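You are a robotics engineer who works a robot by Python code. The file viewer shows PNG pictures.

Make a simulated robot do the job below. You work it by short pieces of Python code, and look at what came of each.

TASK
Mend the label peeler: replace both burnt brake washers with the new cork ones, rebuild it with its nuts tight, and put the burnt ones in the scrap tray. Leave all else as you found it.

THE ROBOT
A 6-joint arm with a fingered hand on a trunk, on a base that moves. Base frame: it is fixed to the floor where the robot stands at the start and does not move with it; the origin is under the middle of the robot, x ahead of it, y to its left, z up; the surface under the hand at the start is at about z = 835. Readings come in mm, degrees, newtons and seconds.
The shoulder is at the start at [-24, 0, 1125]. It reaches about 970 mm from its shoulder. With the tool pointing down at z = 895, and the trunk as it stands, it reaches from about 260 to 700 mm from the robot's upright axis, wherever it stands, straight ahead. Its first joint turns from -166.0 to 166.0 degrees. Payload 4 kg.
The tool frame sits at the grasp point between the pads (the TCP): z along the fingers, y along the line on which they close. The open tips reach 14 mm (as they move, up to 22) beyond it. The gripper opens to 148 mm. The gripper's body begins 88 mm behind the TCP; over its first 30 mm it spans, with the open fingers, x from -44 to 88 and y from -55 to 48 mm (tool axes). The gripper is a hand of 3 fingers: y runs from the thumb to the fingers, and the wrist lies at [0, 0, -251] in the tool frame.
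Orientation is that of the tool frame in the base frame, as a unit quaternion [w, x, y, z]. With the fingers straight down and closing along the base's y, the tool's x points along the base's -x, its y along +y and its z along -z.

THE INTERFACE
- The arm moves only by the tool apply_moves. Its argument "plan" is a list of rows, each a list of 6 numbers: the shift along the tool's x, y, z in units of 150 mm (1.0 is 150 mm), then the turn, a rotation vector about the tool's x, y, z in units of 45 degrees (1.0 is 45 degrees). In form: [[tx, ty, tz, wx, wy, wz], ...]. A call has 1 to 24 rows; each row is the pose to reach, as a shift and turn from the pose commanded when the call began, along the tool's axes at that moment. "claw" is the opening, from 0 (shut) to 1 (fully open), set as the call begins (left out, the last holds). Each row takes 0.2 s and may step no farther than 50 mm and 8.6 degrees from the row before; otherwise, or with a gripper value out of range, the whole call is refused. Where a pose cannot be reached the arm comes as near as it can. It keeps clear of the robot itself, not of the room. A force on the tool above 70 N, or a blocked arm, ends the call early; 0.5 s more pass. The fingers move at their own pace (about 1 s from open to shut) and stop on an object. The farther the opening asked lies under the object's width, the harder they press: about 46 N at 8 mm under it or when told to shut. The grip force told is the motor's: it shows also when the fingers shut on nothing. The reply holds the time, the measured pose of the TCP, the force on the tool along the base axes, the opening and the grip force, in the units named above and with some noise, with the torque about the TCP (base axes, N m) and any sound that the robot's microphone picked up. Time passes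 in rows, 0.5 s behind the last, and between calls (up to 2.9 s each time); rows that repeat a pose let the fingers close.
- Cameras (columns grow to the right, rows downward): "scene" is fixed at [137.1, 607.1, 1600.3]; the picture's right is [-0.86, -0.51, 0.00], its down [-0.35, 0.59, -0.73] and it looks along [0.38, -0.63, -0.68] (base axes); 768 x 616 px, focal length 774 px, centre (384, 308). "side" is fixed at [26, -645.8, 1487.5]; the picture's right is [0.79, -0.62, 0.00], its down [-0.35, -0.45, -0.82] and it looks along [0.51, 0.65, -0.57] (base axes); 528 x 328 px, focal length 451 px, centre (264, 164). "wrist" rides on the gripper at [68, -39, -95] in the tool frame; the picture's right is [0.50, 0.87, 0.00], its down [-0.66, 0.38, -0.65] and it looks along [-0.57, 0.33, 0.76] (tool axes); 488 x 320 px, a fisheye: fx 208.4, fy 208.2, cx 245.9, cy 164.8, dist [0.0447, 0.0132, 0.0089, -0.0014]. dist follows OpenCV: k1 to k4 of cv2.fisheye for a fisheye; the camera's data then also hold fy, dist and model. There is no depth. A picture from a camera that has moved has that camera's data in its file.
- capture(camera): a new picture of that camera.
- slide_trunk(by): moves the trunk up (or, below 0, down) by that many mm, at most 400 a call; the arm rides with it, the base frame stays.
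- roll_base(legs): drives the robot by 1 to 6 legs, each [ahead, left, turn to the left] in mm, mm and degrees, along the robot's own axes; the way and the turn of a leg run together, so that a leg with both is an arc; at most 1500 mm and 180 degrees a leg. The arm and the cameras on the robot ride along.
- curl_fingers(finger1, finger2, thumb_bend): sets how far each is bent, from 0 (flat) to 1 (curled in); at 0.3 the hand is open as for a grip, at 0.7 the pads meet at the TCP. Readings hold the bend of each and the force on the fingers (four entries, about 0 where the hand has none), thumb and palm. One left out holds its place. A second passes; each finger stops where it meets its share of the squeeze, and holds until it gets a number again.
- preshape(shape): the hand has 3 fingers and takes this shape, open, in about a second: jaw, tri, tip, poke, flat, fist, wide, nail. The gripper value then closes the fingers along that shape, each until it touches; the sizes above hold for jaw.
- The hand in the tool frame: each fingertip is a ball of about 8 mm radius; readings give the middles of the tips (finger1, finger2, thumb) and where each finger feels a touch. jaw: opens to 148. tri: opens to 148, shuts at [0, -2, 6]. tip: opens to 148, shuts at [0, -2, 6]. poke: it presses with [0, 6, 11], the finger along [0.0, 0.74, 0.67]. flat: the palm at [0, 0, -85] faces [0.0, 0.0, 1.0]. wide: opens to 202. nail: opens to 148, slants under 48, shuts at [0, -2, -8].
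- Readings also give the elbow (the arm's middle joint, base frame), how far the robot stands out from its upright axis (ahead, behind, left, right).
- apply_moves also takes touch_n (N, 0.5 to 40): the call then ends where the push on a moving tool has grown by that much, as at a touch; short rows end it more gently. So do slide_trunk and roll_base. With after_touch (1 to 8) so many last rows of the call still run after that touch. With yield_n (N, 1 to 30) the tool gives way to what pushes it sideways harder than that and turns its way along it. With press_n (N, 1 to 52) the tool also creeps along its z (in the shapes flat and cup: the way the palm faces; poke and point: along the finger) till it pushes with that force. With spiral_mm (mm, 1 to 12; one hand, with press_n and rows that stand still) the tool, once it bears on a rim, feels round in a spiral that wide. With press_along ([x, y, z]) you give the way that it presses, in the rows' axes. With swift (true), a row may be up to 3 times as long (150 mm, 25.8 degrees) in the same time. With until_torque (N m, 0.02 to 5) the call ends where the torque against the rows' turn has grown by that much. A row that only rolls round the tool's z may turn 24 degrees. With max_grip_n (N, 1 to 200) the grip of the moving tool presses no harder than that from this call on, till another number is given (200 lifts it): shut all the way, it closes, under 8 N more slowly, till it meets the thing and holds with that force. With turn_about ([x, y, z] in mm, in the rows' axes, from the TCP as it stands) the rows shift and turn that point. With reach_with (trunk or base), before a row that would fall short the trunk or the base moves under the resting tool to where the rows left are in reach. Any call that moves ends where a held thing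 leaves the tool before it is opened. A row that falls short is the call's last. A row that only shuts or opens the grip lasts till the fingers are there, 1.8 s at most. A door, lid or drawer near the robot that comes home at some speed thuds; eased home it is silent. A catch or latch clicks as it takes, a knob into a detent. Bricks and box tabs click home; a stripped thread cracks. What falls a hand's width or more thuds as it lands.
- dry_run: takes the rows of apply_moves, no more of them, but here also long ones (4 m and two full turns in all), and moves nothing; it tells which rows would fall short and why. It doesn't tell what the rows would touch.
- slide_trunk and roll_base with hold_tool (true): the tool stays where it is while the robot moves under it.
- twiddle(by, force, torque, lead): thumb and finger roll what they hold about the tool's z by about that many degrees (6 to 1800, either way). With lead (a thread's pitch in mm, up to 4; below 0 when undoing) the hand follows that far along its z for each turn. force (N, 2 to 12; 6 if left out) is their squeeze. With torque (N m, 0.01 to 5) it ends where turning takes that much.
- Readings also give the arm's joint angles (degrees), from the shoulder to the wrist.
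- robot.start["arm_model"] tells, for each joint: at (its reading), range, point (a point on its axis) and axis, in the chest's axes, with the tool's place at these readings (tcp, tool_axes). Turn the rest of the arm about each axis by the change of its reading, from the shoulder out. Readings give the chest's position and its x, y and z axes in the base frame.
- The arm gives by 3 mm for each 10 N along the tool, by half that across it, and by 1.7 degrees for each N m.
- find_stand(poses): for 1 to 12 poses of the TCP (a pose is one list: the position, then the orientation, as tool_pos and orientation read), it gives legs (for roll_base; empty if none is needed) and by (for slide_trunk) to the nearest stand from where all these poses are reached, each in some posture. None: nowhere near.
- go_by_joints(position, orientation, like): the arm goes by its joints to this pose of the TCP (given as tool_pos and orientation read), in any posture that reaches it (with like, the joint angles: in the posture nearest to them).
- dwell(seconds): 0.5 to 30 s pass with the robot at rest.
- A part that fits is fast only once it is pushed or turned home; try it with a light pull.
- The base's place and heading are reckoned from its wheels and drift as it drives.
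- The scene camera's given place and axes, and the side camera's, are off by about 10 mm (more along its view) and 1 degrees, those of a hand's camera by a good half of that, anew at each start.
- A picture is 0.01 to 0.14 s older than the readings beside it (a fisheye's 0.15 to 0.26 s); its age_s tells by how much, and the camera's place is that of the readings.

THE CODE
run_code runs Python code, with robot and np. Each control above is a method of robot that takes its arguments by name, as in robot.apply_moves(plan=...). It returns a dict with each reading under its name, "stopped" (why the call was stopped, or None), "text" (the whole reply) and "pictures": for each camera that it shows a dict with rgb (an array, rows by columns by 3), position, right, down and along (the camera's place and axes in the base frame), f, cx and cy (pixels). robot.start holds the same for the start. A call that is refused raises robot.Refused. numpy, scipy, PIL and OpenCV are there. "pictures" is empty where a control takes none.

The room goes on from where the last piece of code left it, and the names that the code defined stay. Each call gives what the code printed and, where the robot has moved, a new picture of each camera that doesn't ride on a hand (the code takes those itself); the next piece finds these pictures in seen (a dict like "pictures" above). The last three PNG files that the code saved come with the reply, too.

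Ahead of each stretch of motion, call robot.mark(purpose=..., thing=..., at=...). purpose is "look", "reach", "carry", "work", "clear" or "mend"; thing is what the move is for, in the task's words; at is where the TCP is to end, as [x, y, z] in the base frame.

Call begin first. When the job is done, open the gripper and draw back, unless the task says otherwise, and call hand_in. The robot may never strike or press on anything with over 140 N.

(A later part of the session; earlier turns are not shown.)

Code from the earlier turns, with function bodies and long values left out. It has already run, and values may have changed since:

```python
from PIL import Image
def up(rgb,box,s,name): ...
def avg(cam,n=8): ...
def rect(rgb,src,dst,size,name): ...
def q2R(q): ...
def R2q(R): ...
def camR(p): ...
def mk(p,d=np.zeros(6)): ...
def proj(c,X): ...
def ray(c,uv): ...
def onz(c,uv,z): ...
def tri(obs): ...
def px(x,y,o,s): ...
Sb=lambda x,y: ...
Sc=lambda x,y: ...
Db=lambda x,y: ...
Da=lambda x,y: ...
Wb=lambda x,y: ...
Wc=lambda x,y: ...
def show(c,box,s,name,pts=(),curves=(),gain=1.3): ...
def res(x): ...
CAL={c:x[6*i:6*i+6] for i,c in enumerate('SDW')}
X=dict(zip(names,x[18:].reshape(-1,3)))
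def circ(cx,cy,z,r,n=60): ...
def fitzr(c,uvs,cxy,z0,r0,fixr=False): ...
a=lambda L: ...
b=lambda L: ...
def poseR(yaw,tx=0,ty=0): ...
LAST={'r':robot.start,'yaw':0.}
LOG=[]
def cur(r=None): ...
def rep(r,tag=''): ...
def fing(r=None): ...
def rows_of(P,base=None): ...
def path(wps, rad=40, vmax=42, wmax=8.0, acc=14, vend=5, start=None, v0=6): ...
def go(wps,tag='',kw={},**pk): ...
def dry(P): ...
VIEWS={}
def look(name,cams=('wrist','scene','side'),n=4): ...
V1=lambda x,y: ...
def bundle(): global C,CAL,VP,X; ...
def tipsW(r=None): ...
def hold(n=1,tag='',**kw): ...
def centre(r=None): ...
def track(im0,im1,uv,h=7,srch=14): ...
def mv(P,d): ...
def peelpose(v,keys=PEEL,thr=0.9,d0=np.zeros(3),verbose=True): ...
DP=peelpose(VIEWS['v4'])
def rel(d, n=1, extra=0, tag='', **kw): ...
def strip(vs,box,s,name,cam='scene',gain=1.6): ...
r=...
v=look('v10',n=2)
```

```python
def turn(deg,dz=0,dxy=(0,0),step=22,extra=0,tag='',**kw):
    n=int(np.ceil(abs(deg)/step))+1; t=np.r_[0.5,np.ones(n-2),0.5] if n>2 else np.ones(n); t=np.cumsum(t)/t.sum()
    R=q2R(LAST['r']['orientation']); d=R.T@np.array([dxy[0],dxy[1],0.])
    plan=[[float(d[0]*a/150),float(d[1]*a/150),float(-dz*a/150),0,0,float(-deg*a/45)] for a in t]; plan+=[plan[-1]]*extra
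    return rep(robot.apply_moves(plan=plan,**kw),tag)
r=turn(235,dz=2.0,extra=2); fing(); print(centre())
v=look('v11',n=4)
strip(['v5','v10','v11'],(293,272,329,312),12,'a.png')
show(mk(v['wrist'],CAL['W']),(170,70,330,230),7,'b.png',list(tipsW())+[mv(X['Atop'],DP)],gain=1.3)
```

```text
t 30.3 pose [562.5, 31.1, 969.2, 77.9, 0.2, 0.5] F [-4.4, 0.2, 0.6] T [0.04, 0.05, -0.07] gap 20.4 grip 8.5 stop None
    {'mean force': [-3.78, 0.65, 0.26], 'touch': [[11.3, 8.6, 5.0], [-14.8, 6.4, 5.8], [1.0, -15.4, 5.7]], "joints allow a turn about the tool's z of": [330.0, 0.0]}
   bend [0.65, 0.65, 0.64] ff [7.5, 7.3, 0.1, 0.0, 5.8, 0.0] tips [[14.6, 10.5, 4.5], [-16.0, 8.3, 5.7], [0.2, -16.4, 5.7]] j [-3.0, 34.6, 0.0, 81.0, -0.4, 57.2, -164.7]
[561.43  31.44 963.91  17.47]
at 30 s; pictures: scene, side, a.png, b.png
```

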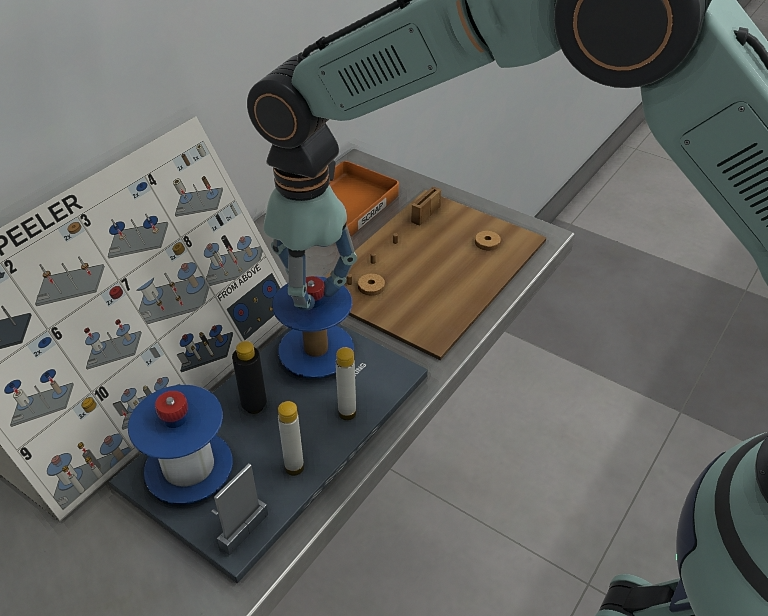

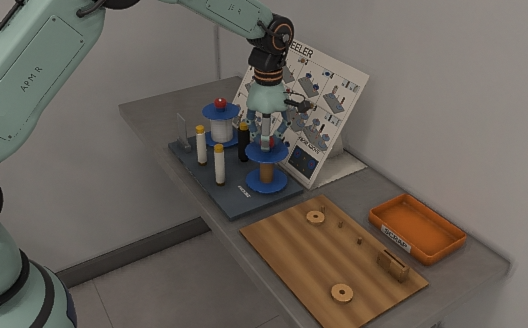

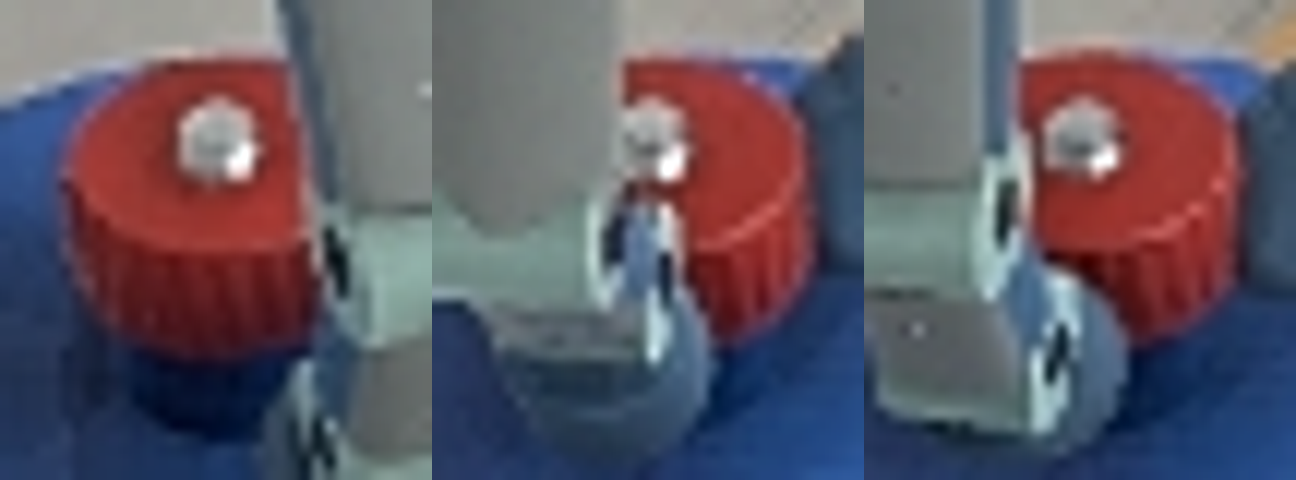

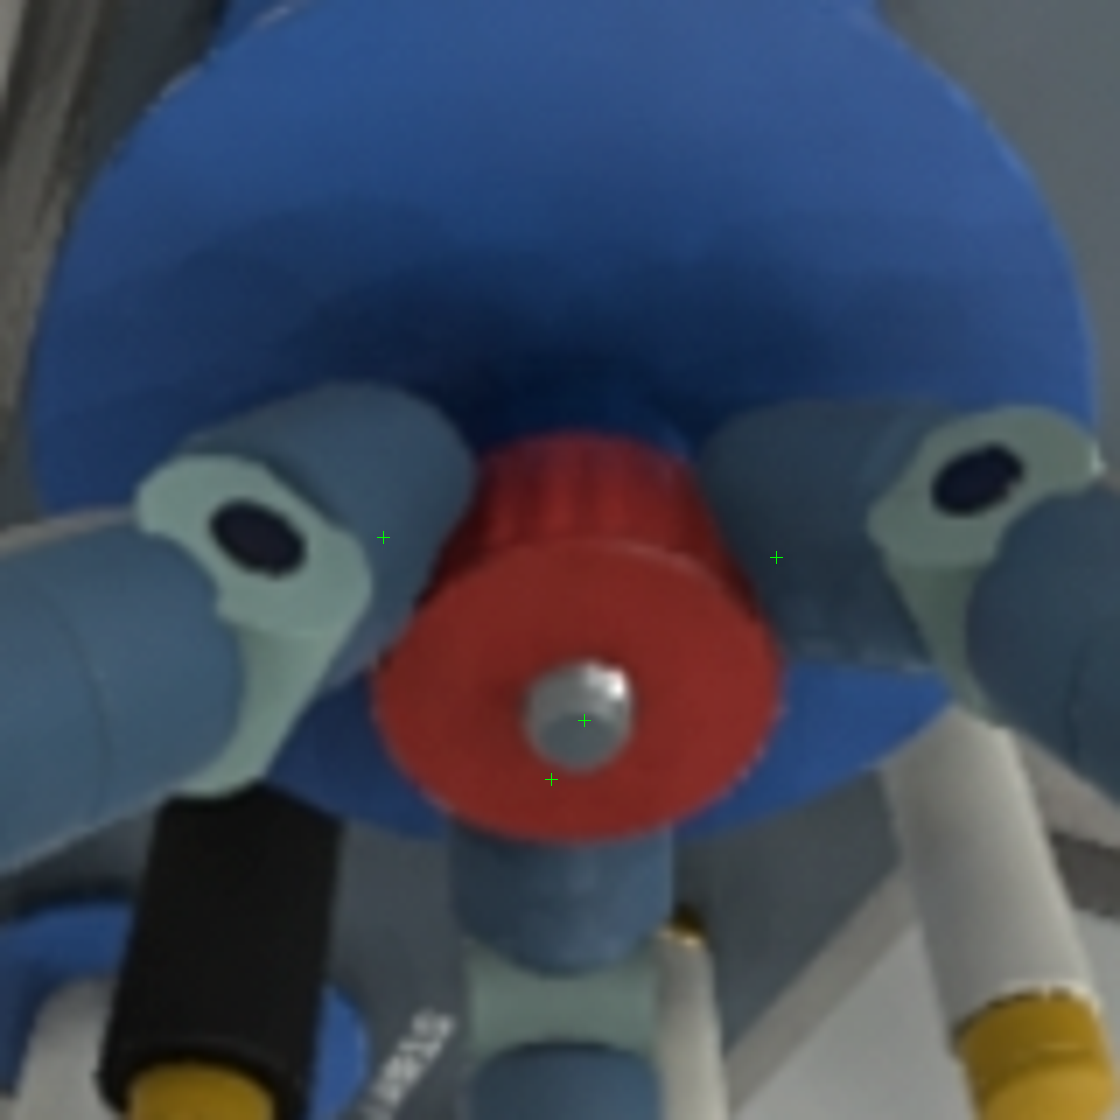

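```python
r=rep(robot.twiddle(by=-360,lead=-1.25,force=6)); fing(); print(centre()); print(r['text'])
v=look('v12',n=4)
strip(['v5','v11','v12'],(293,268,329,312),12,'a.png')
show(mk(v['wrist'],CAL['W']),(170,70,330,230),7,'b.png',list(tipsW())+[mv(X['Atop'],DP)],gain=1.3)
```

```text
t 70.4 pose [563.6, 31.3, 972.5, -102.8, -0.3, -0.1] F [-0.2, -0.1, -0.8] T [0.0, 0.03, 0.0] gap 28.8 grip 0.1 stop None
    {'mean force': [0.0, -0.16, 0.01], 'fingers rolled': -360.0, 'strokes': 4}
   bend [0.62, 0.62, 0.62] ff [0.1, 0.2, 0.1, 0.1, 0.0, 0.0] tips [[18.5, 11.6, 5.7], [-19.4, 11.5, 6.2], [0.2, -22.4, 5.5]] j [-3.2, 34.1, 0.0, 81.5, -0.7, 56.8, 16.3]
[563.37  30.9  966.7   22.27]
clock: 70.4
tool_pos: [563.6, 31.3, 972.5]
orientation: [0.002, 0.781, 0.624, -0.001]
contact_force: [-0.2, -0.1, -0.8]
mean force: [0.0, -0.16, 0.01]
torque: [0.0, 0.03, 0.0]
finger_gap: 28.8
finger_force: 0.1
shape: tip
bend: [0.62, 0.62, 0.62]
finger forces: [0.1, 0.2, 0.1, 0.1, 0.0, 0.0]
fingertips: [[18.5, 11.6, 5.7], [-19.4, 11.5, 6.2], [0.2, -22.4, 5.5]]
joint angles: [-3.2, 34.1, 0.0, 81.5, -0.7, 56.8, 16.3]
elbow: [250.1, 11.8, 1379.8]
trunk travel left (down, up): [-275.0, 42.0]
robot x, y, heading: [3.9, -1.7, -0.2]
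stands out: [612.0, 278.0, 356.0, 260.0]
chest position: [-54.8, -1.4, 1129.7]
chest axes: [[0.9912, 0.0, -0.1322], [0.0, 1.0, 0.0], [0.1322, 0.0, 0.9912]]
fingers rolled: -360.0
strokes: 4
at 70 s; pictures: scene, side, a.png, b.png
```

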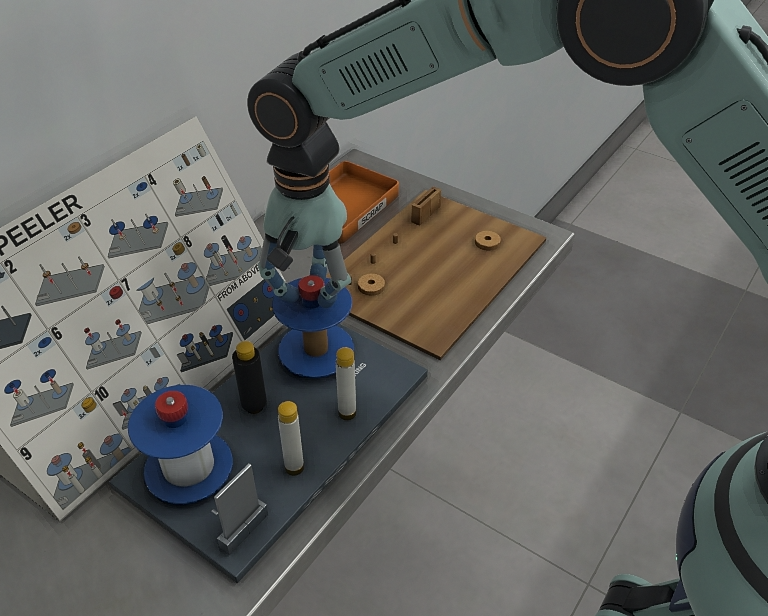

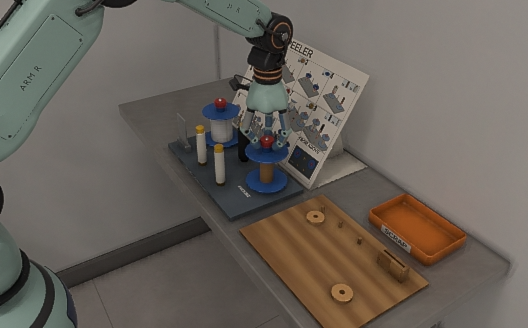

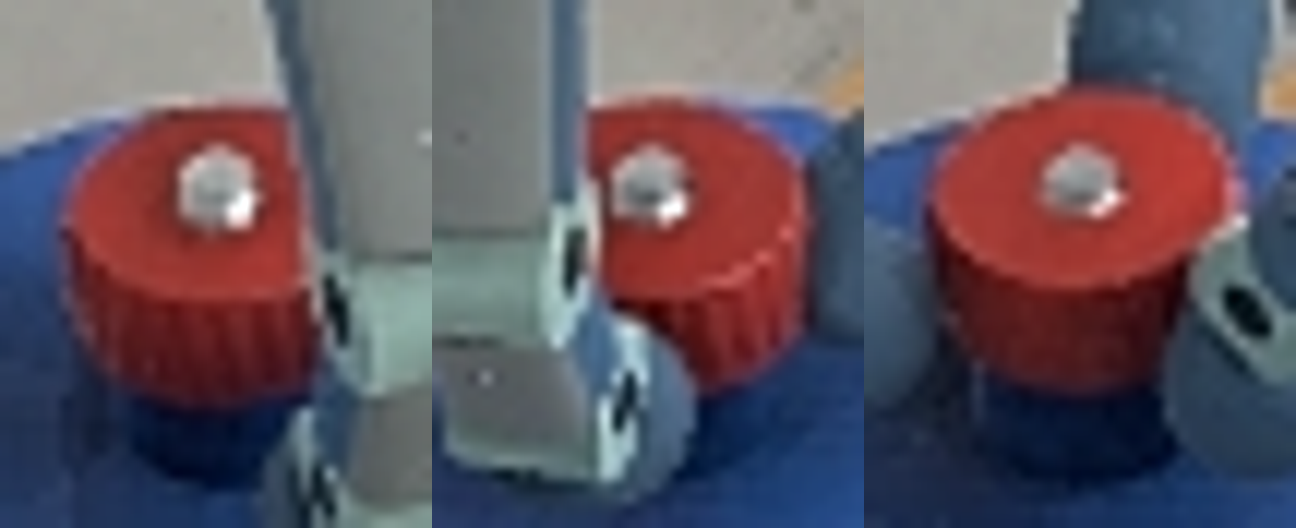

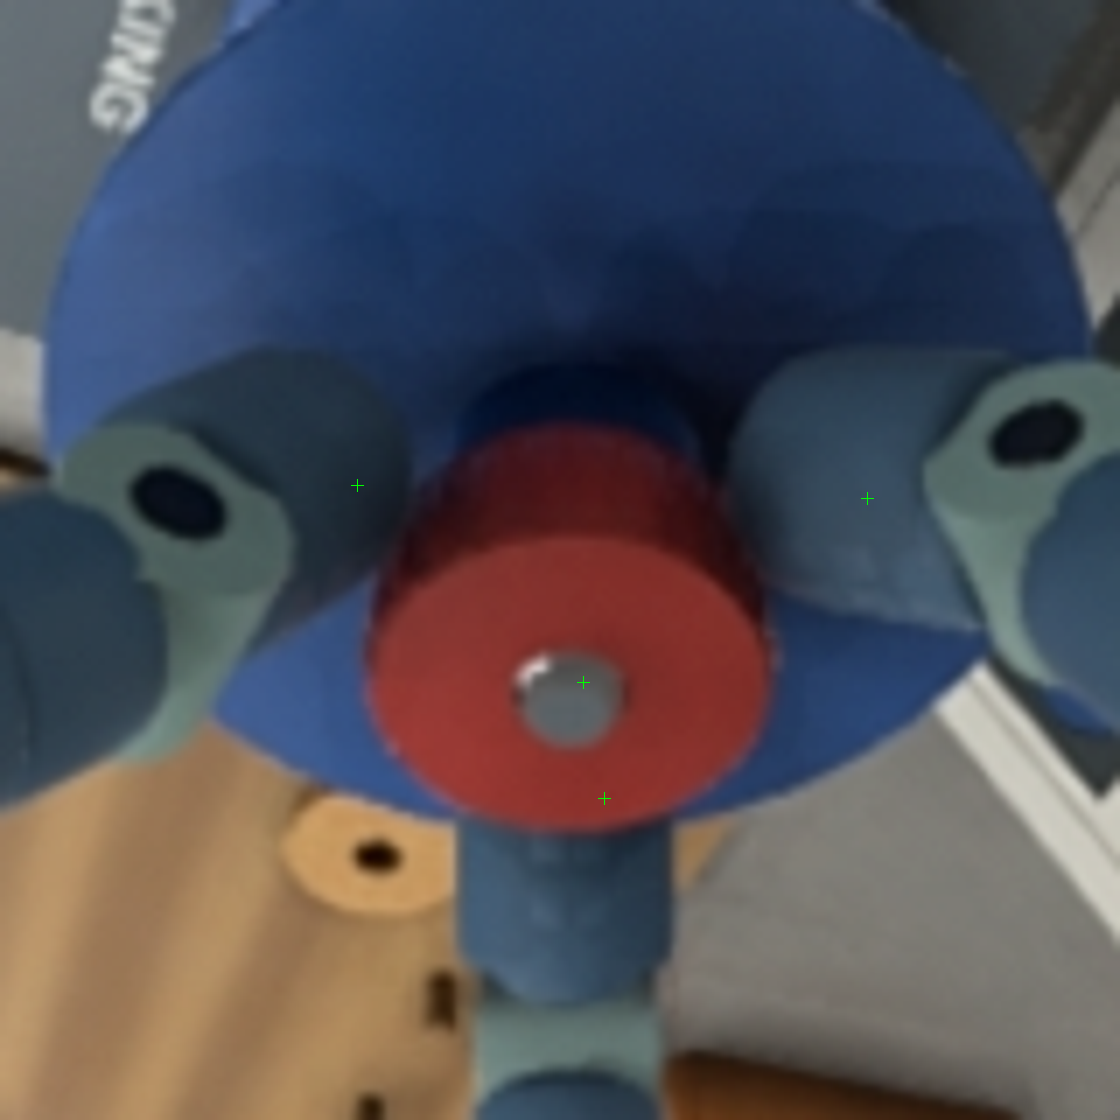

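```python
def turn(deg,dz=0,dxy=(0,0),step=23,extra=0,pre=0,tag='',**kw):
    n=int(np.ceil(abs(deg)/step))+1; t=np.r_[0.5,np.ones(n-2),0.5] if n>2 else np.ones(n); t=np.cumsum(t)/t.sum()
    R=q2R(LAST['r']['orientation']); d=R.T@np.array([dxy[0],dxy[1],0.])
    plan=[[0]*6]*pre+[[float(d[0]*a/150),float(d[1]*a/150),float(-dz*a/150),0,0,float(-deg*a/45)] for a in t]; plan+=[plan[-1]]*extra
    return rep(robot.apply_moves(plan=plan,**kw),tag)
j7=lambda: LAST['r']['joint angles'][6]
r=turn(j7()-166,dxy=(-1.0,0),claw=32/148); fing()
r=hold(1,claw=19/148,max_grip_n=12); fing(); print(centre())
r=turn(332,press_n=2,press_along=[0,0,-1]); fing(); print(centre())
v=look('v13',n=3)
strip(['v5','v12','v13'],(293,262,329,312),12,'a.png')
show(mk(v['wrist'],CAL['W']),(170,70,330,230),7,'b.png',list(tipsW())+[mv(X['Atop'],DP)],gain=1.3)
```

```text
t 72.4 pose [561.3, 31.1, 971.5, -252.4, 0.1, -0.1] F [0.6, -0.5, -0.3] T [0.0, 0.03, -0.02] gap 30.5 grip 0.0 stop None
    {"joints allow a turn about the tool's z of": [0.0, -330.0]}
   bend [0.61, 0.61, 0.61] ff [0.0, 0.1, 0.0, 0.0, 0.1, 0.0] tips [[21.4, 12.1, 6.1], [-20.7, 11.7, 5.6], [-0.2, -23.5, 5.7]] j [-3.1, 34.0, 0.0, 81.8, -0.5, 56.6, 165.7]
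 t 73.9 pose [561.2, 31.3, 971.3, -252.3, -0.1, 0.1] F [1.1, 0.2, -1.8] T [0.05, 0.01, -0.01] gap 25.9 grip 11.8 stop None
    {'mean force': [0.15, 0.32, 0.22], 'touch': [[13.2, 6.7, 5.9], [-13.1, 8.0, 6.1], [-1.1, -16.5, 6.1]], "joints allow a turn about the tool's z of": [0.0, -330.0]}
   bend [0.64, 0.63, 0.62] ff [10.4, 10.8, 0.1, 0.0, 10.6, 0.0] tips [[17.1, 9.5, 6.3], [-18.2, 9.2, 5.9], [-0.2, -20.7, 5.5]] j [-3.1, 34.0, 0.0, 81.8, -0.5, 56.7, 165.7]
[561.52  31.88 965.4   20.21]
 t 77.6 pose [560.9, 31.1, 971.9, 79.9, -0.2, -0.1] F [0.1, 0.2, -2.4] T [-0.03, -0.01, -0.04] gap 26.1 grip 12.0 stop None
    {'touch': [[13.2, 6.5, 5.7], [-13.0, 8.1, 6.0], [-1.4, -16.3, 5.2]], "joints allow a turn about the tool's z of": [330.0, 0.0]}
   bend [0.64, 0.63, 0.62] ff [9.9, 9.8, 0.0, 0.0, 10.5, 0.0] tips [[17.4, 9.2, 6.5], [-18.2, 9.2, 5.9], [-0.2, -20.7, 5.5]] j [-3.2, 33.9, 0.0, 81.8, -0.6, 56.7, -166.4]
[561.43  31.4  965.93  20.25]
at 78 s; pictures: scene, side, a.png, b.png
```

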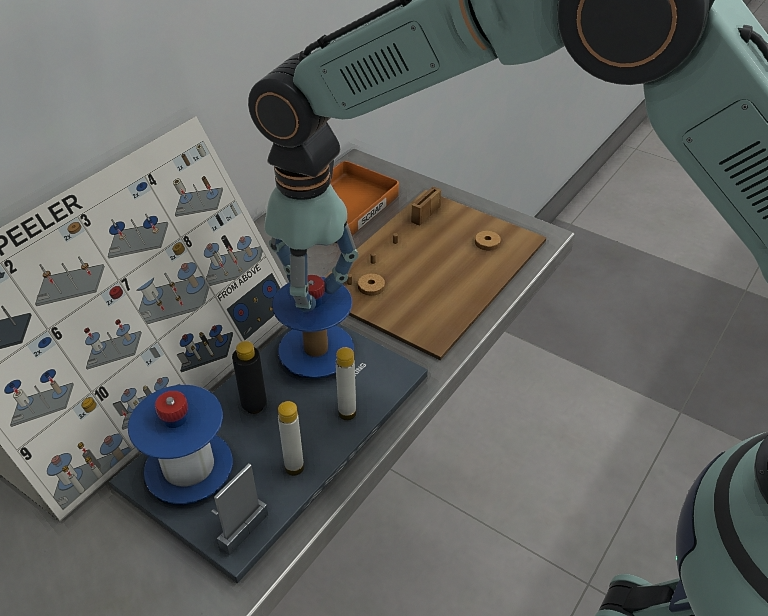

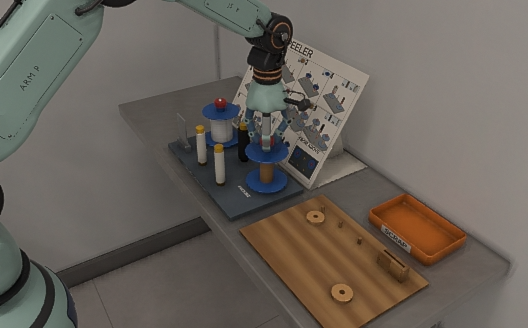

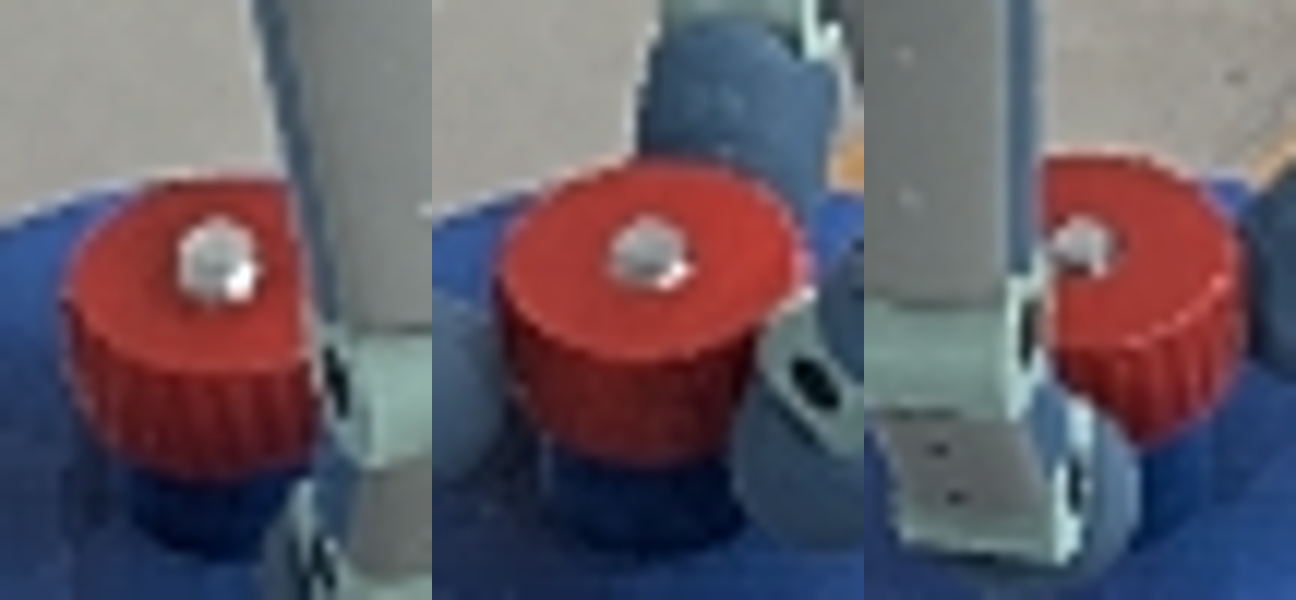

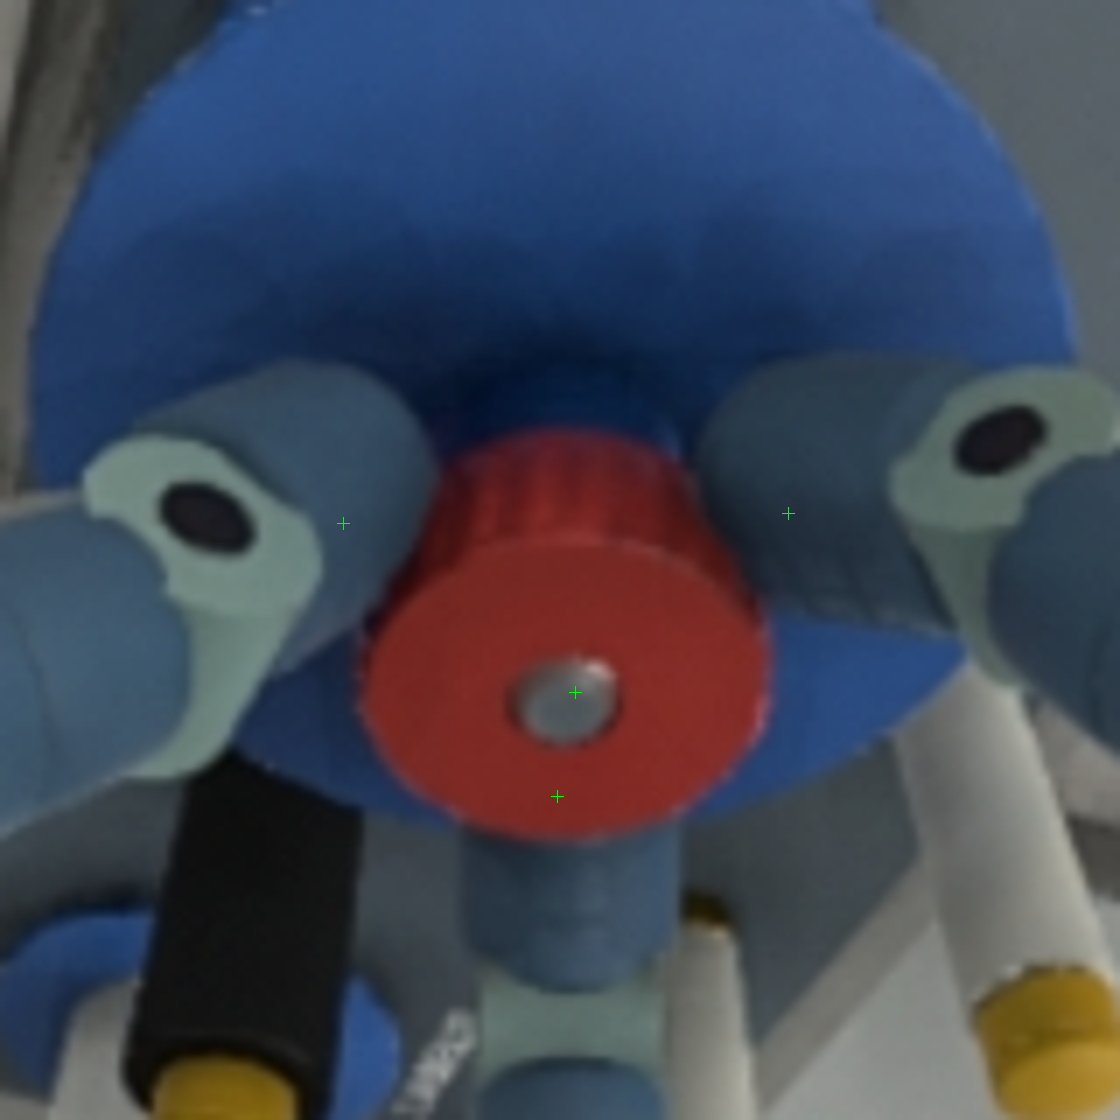

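```python
def unstroke():
    turn(j7()-166,claw=34/148,pre=1)
    r=hold(1,claw=19/148,max_grip_n=10); z0=r['tool_pos'][2]
    r=turn(332,press_n=2,press_along=[0,0,-1]); fing(); print('   centre',centre(),'rise',round(r['tool_pos'][2]-z0,1))
    return r,r['tool_pos'][2]-z0
for i in range(3):
    r,dz=unstroke()
    if dz>3.5 or r['stopped'] or np.hypot(*r['contact_force'][:2])>6: break
v=look('v14',n=3)
strip(['v5','v13','v14'],(293,252,329,312),12,'a.png')
show(mk(v['wrist'],CAL['W']),(170,70,330,230),7,'b.png',list(tipsW())+[mv(X['Atop'],DP)],gain=1.3)
```

```text
t 81.9 pose [561.2, 30.9, 973.9, -252.8, -0.2, -0.1] F [0.9, -0.4, 0.1] T [0.0, 0.01, 0.03] gap 33.2 grip 0.1 stop None
    {"joints allow a turn about the tool's z of": [0.0, -330.0]}
 t 82.7 pose [561.0, 30.4, 973.5, -252.8, -0.3, 0.0] F [0.2, 0.5, -0.1] T [0.02, 0.02, 0.0] gap 27.2 grip 6.9 stop None
    {'mean force': [0.51, -0.34, 0.16], 'touch': [[12.3, 7.6, 6.2], [-12.7, 7.5, 6.1], [0.0, -16.5, 6.3]], "joints allow a turn about the tool's z of": [0.0, -330.0]}
 t 86.4 pose [562.5, 31.2, 974.9, 79.4, -0.2, -0.1] F [-0.8, 0.5, -0.8] T [-0.03, -0.01, -0.02] gap 26.7 grip 7.0 stop None
    {'touch': [[14.2, 6.9, 6.2], [-11.8, 7.1, 6.6], [0.1, -15.6, 6.2]], "joints allow a turn about the tool's z of": [330.0, 0.0]}
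   bend [0.63, 0.64, 0.62] ff [8.3, 6.9, 0.0, 0.0, 8.4, 0.0] tips [[18.4, 9.8, 5.9], [-17.0, 9.8, 5.7], [0.2, -20.3, 5.7]] j [-3.3, 33.6, 0.0, 81.8, -0.8, 56.9, -165.7]
   centre [562.43  30.48 969.14  20.26] rise 1.4
 t 91.5 pose [561.6, 31.1, 976.0, -252.3, -0.5, 0.1] F [0.3, 0.0, -0.5] T [-0.01, 0.03, -0.01] gap 34.5 grip 0.0 stop None
    {"joints allow a turn about the tool's z of": [0.0, -330.0]}
 t 92.6 pose [561.6, 30.8, 975.7, -252.3, -0.5, 0.1] F [0.1, -1.5, 0.0] T [0.02, -0.01, 0.0] gap 26.0 grip 7.0 stop None
    {'mean force': [0.12, -0.61, 0.33], 'touch': [[12.9, 7.1, 6.5], [-12.8, 6.7, 6.0], [0.0, -15.2, 6.5]], "joints allow a turn about the tool's z of": [0.0, -330.0]}
 t 96.3 pose [562.3, 32.0, 983.9, 79.9, 0.0, 0.0] F [0.2, 0.0, -0.7] T [0.0, 0.01, 0.0] gap 25.2 grip 7.0 stop None
    {'touch': [[13.7, 6.7, 6.4], [-12.4, 7.9, 6.5], [0.3, -14.2, 5.6]], "joints allow a turn about the tool's z of": [330.0, 0.0]}
   bend [0.63, 0.64, 0.63] ff [9.7, 8.1, 0.1, 0.0, 8.7, 0.0] tips [[17.3, 10.8, 6.1], [-17.3, 10.1, 5.6], [0.0, -20.9, 6.1]] j [-3.3, 33.2, 0.0, 81.1, -0.7, 58.1, -166.2]
   centre [562.7   31.7  977.97  20.45] rise 8.2
at 96 s; pictures: scene, side, a.png, b.png
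```

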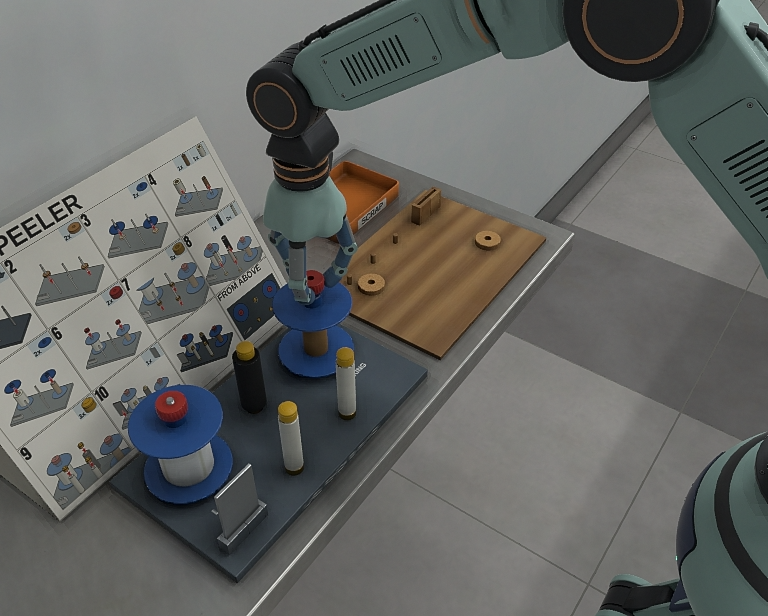

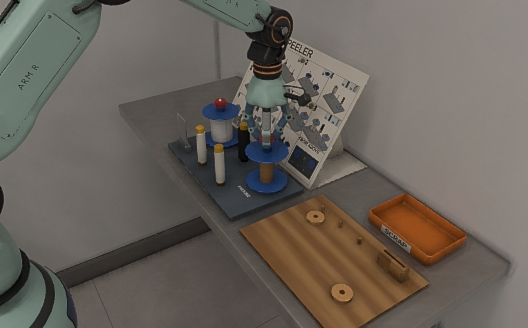

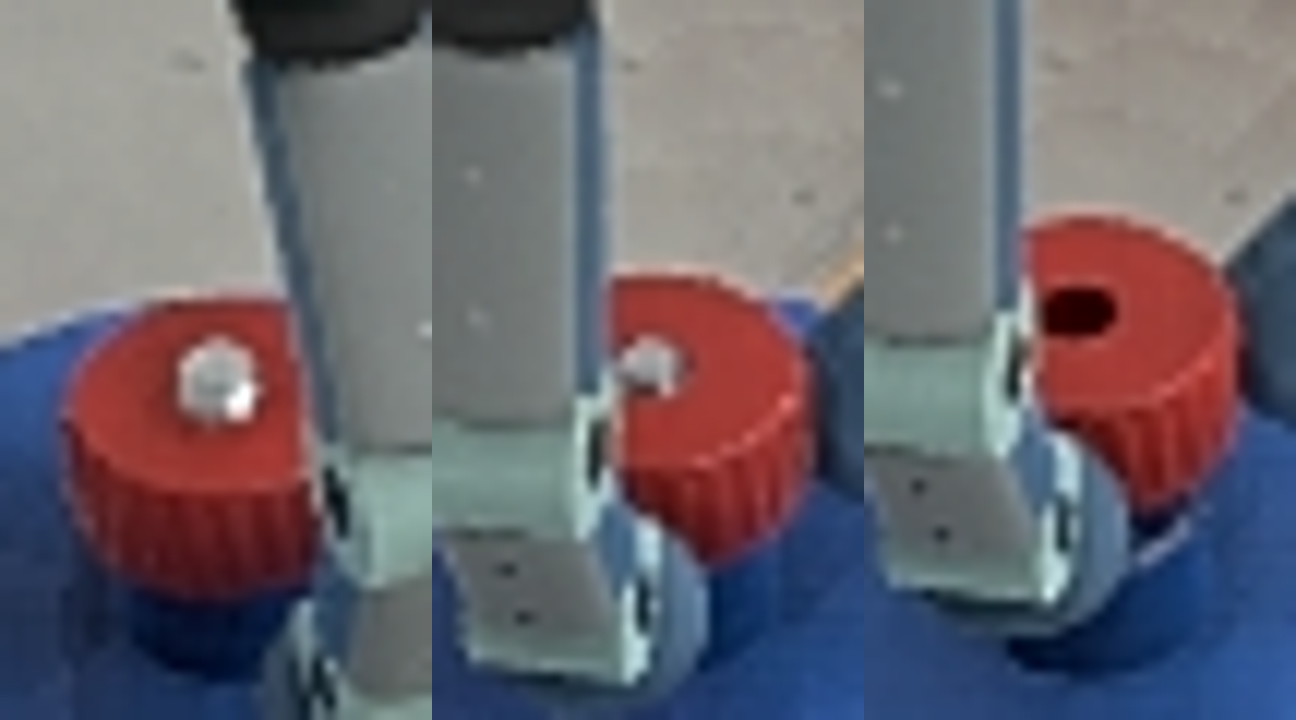

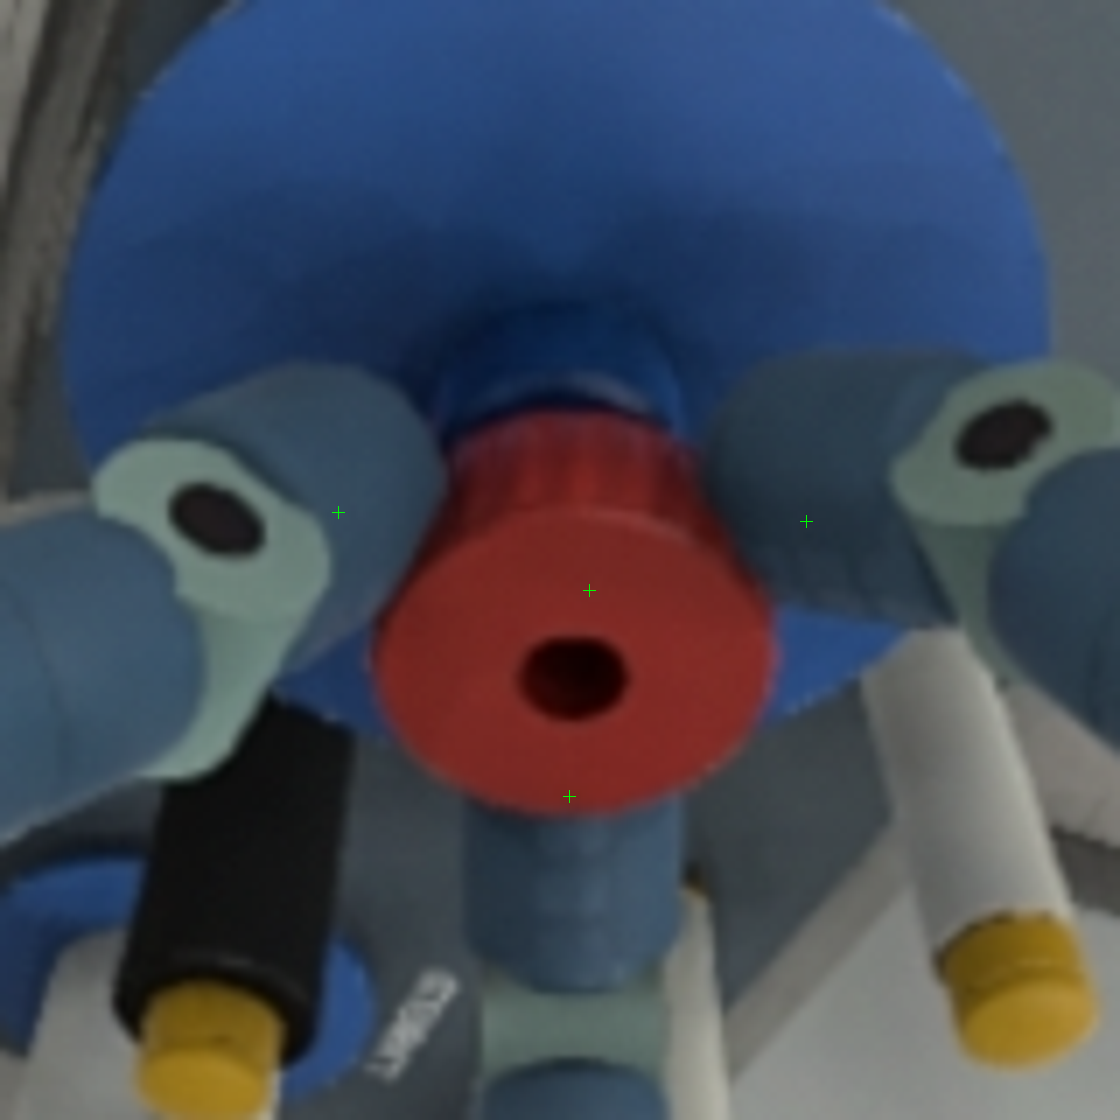

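```python
CMD={'p':None}
def base():
    return cur() if CMD['p'] is None else CMD['p'].copy()
def run(P,tag='',**kw):
    P=np.array(P,float)
    r=rep(robot.apply_moves(plan=rows_of(P,base()),**kw),tag)
    CMD['p']=None if (r['stopped'] or 'press_n' in kw or 'yield_n' in kw) else P[-1].copy()
    return r
def go(wps,tag='',kw={},still=0,**pk):
    P=path(wps,start=base(),**pk); P=np.array(list(P)+[P[-1]]*still)
    for i in range(0,len(P),24):
        r=run(P[i:i+24],tag+' n=%d'%len(P),**kw)
        if r['stopped']: break
    return r
def down(dz,step=1.5,touch=2,tag='down',**kw):
    b=base(); n=int(np.ceil(dz/step)); return run([b-[0,0,dz*(i+1)/n,0,0,0] for i in range(n)],tag,touch_n=touch,**kw)
def bd(u,v): return np.array([420.9+.996*u-.086*v,-55.5-.088*u-.996*v])
def rep(r,tag=''):
    LAST['r']=r; LOG.append({k:v for k,v in r.items() if k!='pictures'})
    ex={k:v for k,v in r.items() if k not in robot.start and not k.startswith('joints allow') and k!='touch'}
    print(tag,'t',r['clock'],'pose',cur(r).round(1).tolist(),'F',r['contact_force'],'T',r['torque'],'gap',r['finger_gap'],'grip',r['finger_force'],'stop',r['stopped'],ex if ex else '')
    return r
NA=bd(112,20); SA=np.array([561.5,31.2])
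robot.mark(purpose='carry',thing='nut of the backing reel',at=[NA[0],NA[1],856])
b=base()
r=go([[b[0],b[1],1015,80],[NA[0],NA[1],1015,5],[NA[0],NA[1],864,-15]],rad=[18,45],vmax=40,wmax=8.3); fing()
v=look('v15',n=2)
r=down(14); fing()
show(mk(v['wrist'],CAL['W']),(0,0,488,320),3,'b.png',list(tipsW(v['r']))+list(X.values()),gain=1.2)
```

```text
n=16 t 100.0 pose [528.7, -85.7, 863.9, -15.3, -0.2, 0.1] F [-0.2, 0.7, 0.1] T [0.02, 0.04, -0.02] gap 25.8 grip 7.2 stop None 
   bend [0.63, 0.63, 0.63] ff [6.4, 5.9, 0.0, 0.1, 6.4, 0.0] tips [[17.3, 10.8, 6.1], [-17.8, 9.6, 5.3], [-0.9, -20.5, 6.8]] j [8.8, 40.4, 0.0, 90.7, 1.5, 41.5, -84.6]
down t 101.6 pose [528.9, -86.3, 858.3, -15.4, -0.1, 0.2] F [-0.4, 0.8, 1.2] T [0.03, 0.0, 0.0] gap 26.1 grip 7.2 stop stopped in row 5: the force on the tool changed by as much as was asked; the commanded pose now lies on the row's line, as far along as the tool got {'stopped in row 5': "the force on the tool changed by as much as was asked; the commanded pose now lies on the row's line, as far along as the tool got"}
   bend [0.63, 0.63, 0.63] ff [7.5, 5.6, 0.0, 0.0, 6.5, 0.1] tips [[17.3, 10.8, 6.1], [-17.8, 9.6, 5.3], [-0.2, -20.6, 6.4]] j [8.8, 40.9, 0.0, 90.7, 1.6, 41.0, -84.6]
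at 102 s; pictures: scene, side, b.png
```

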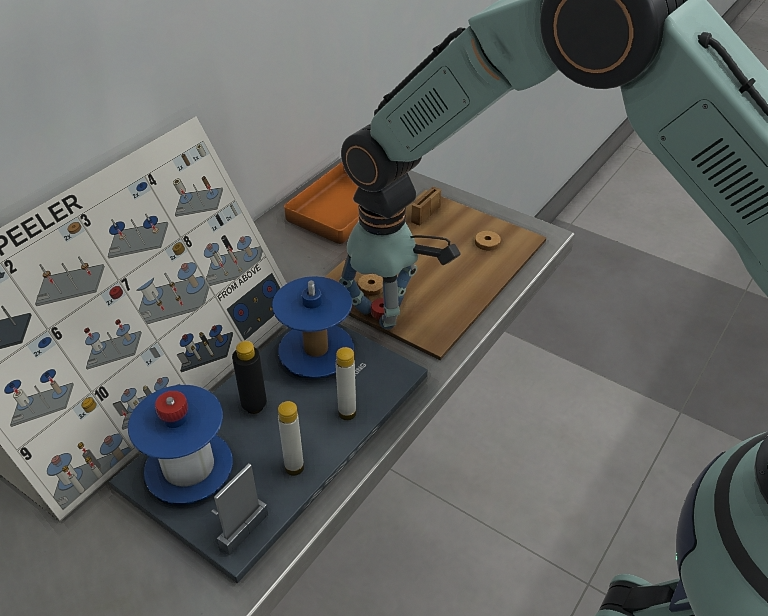

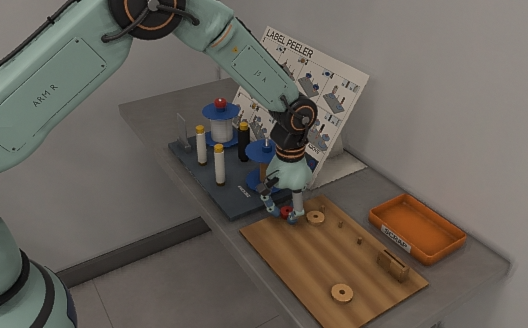

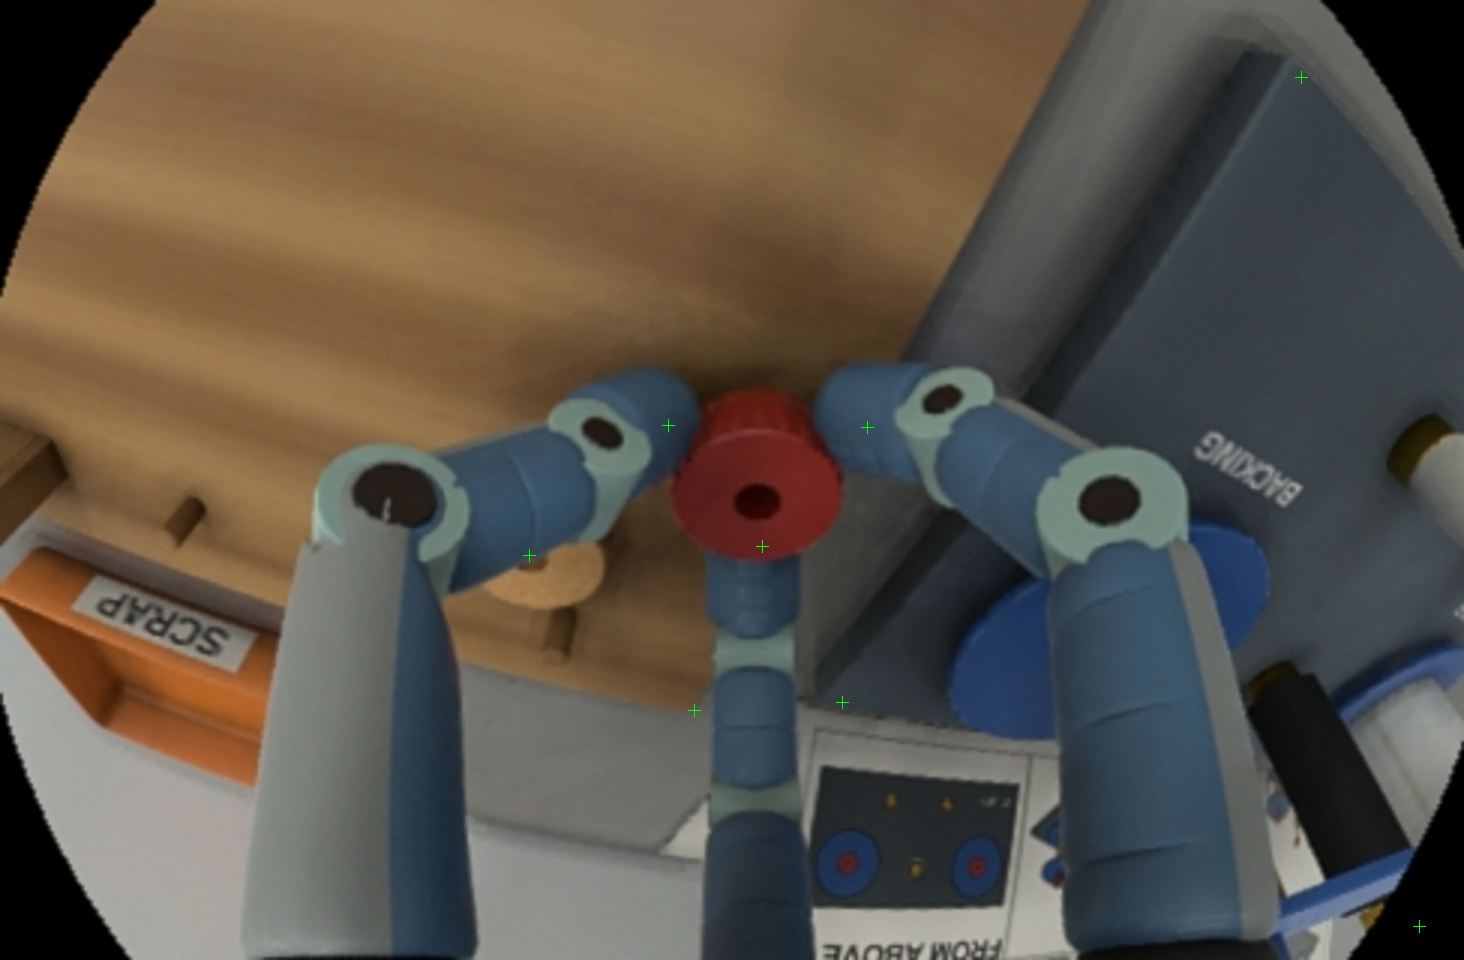

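```python
robot.mark(purpose='clear',thing='nut of the backing reel',at=[529,-86,1000])
b=base(); r=run([b+[0,0,0.5,0,0,0]],claw=42/148); fing()
robot.mark(purpose='reach',thing='upper flange of the backing reel',at=[SA[0],SA[1],963])
r=go([[b[0],b[1],1010,-15],[SA[0],SA[1],1010,-15],[SA[0],SA[1],985,-15]],rad=[35,20],vmax=42); fing()
v=look('v16',n=3)
cw=mk(v['wrist'],CAL['W'])
show(cw,(160,30,340,230),6,'b.png',list(tipsW())+[[*SA,976]],[circ(*SA,958,11.5,30),circ(*SA,944,11.5,30),circ(*SA,944,50)],gain=1.3)
show(mk(v['scene'],CAL['S']),(250,210,420,350),8,'a.png',list(tipsW())+[[*SA,976]],[circ(529,-86,857,16,24)])
```

```text
t 102.8 pose [529.4, -86.3, 858.0, -15.4, -0.1, 0.2] F [0.3, -0.2, 0.0] T [-0.01, -0.01, 0.02] gap 43.5 grip 0.1 stop None 
   bend [0.58, 0.59, 0.59] ff [0.1, 0.0, 0.1, 0.0, 0.0, 0.0] tips [[27.1, 15.7, 5.7], [-24.7, 15.4, 6.1], [-0.7, -29.2, 5.8]] j [8.8, 41.0, 0.0, 90.5, 1.6, 41.1, -84.5]
 n=10 t 105.2 pose [561.0, 30.3, 986.5, -14.9, -0.1, -0.1] F [-0.6, -0.3, -0.2] T [0.02, -0.01, 0.0] gap 43.1 grip 0.0 stop None 
   bend [0.59, 0.59, 0.59] ff [0.0, 0.0, 0.0, 0.0, 0.0, 0.1] tips [[24.8, 13.6, 5.6], [-24.7, 15.4, 6.1], [-0.7, -29.2, 5.8]] j [-3.1, 32.7, 0.0, 81.4, -0.7, 58.1, -71.6]
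at 105 s; pictures: scene, side, b.png, a.png
```

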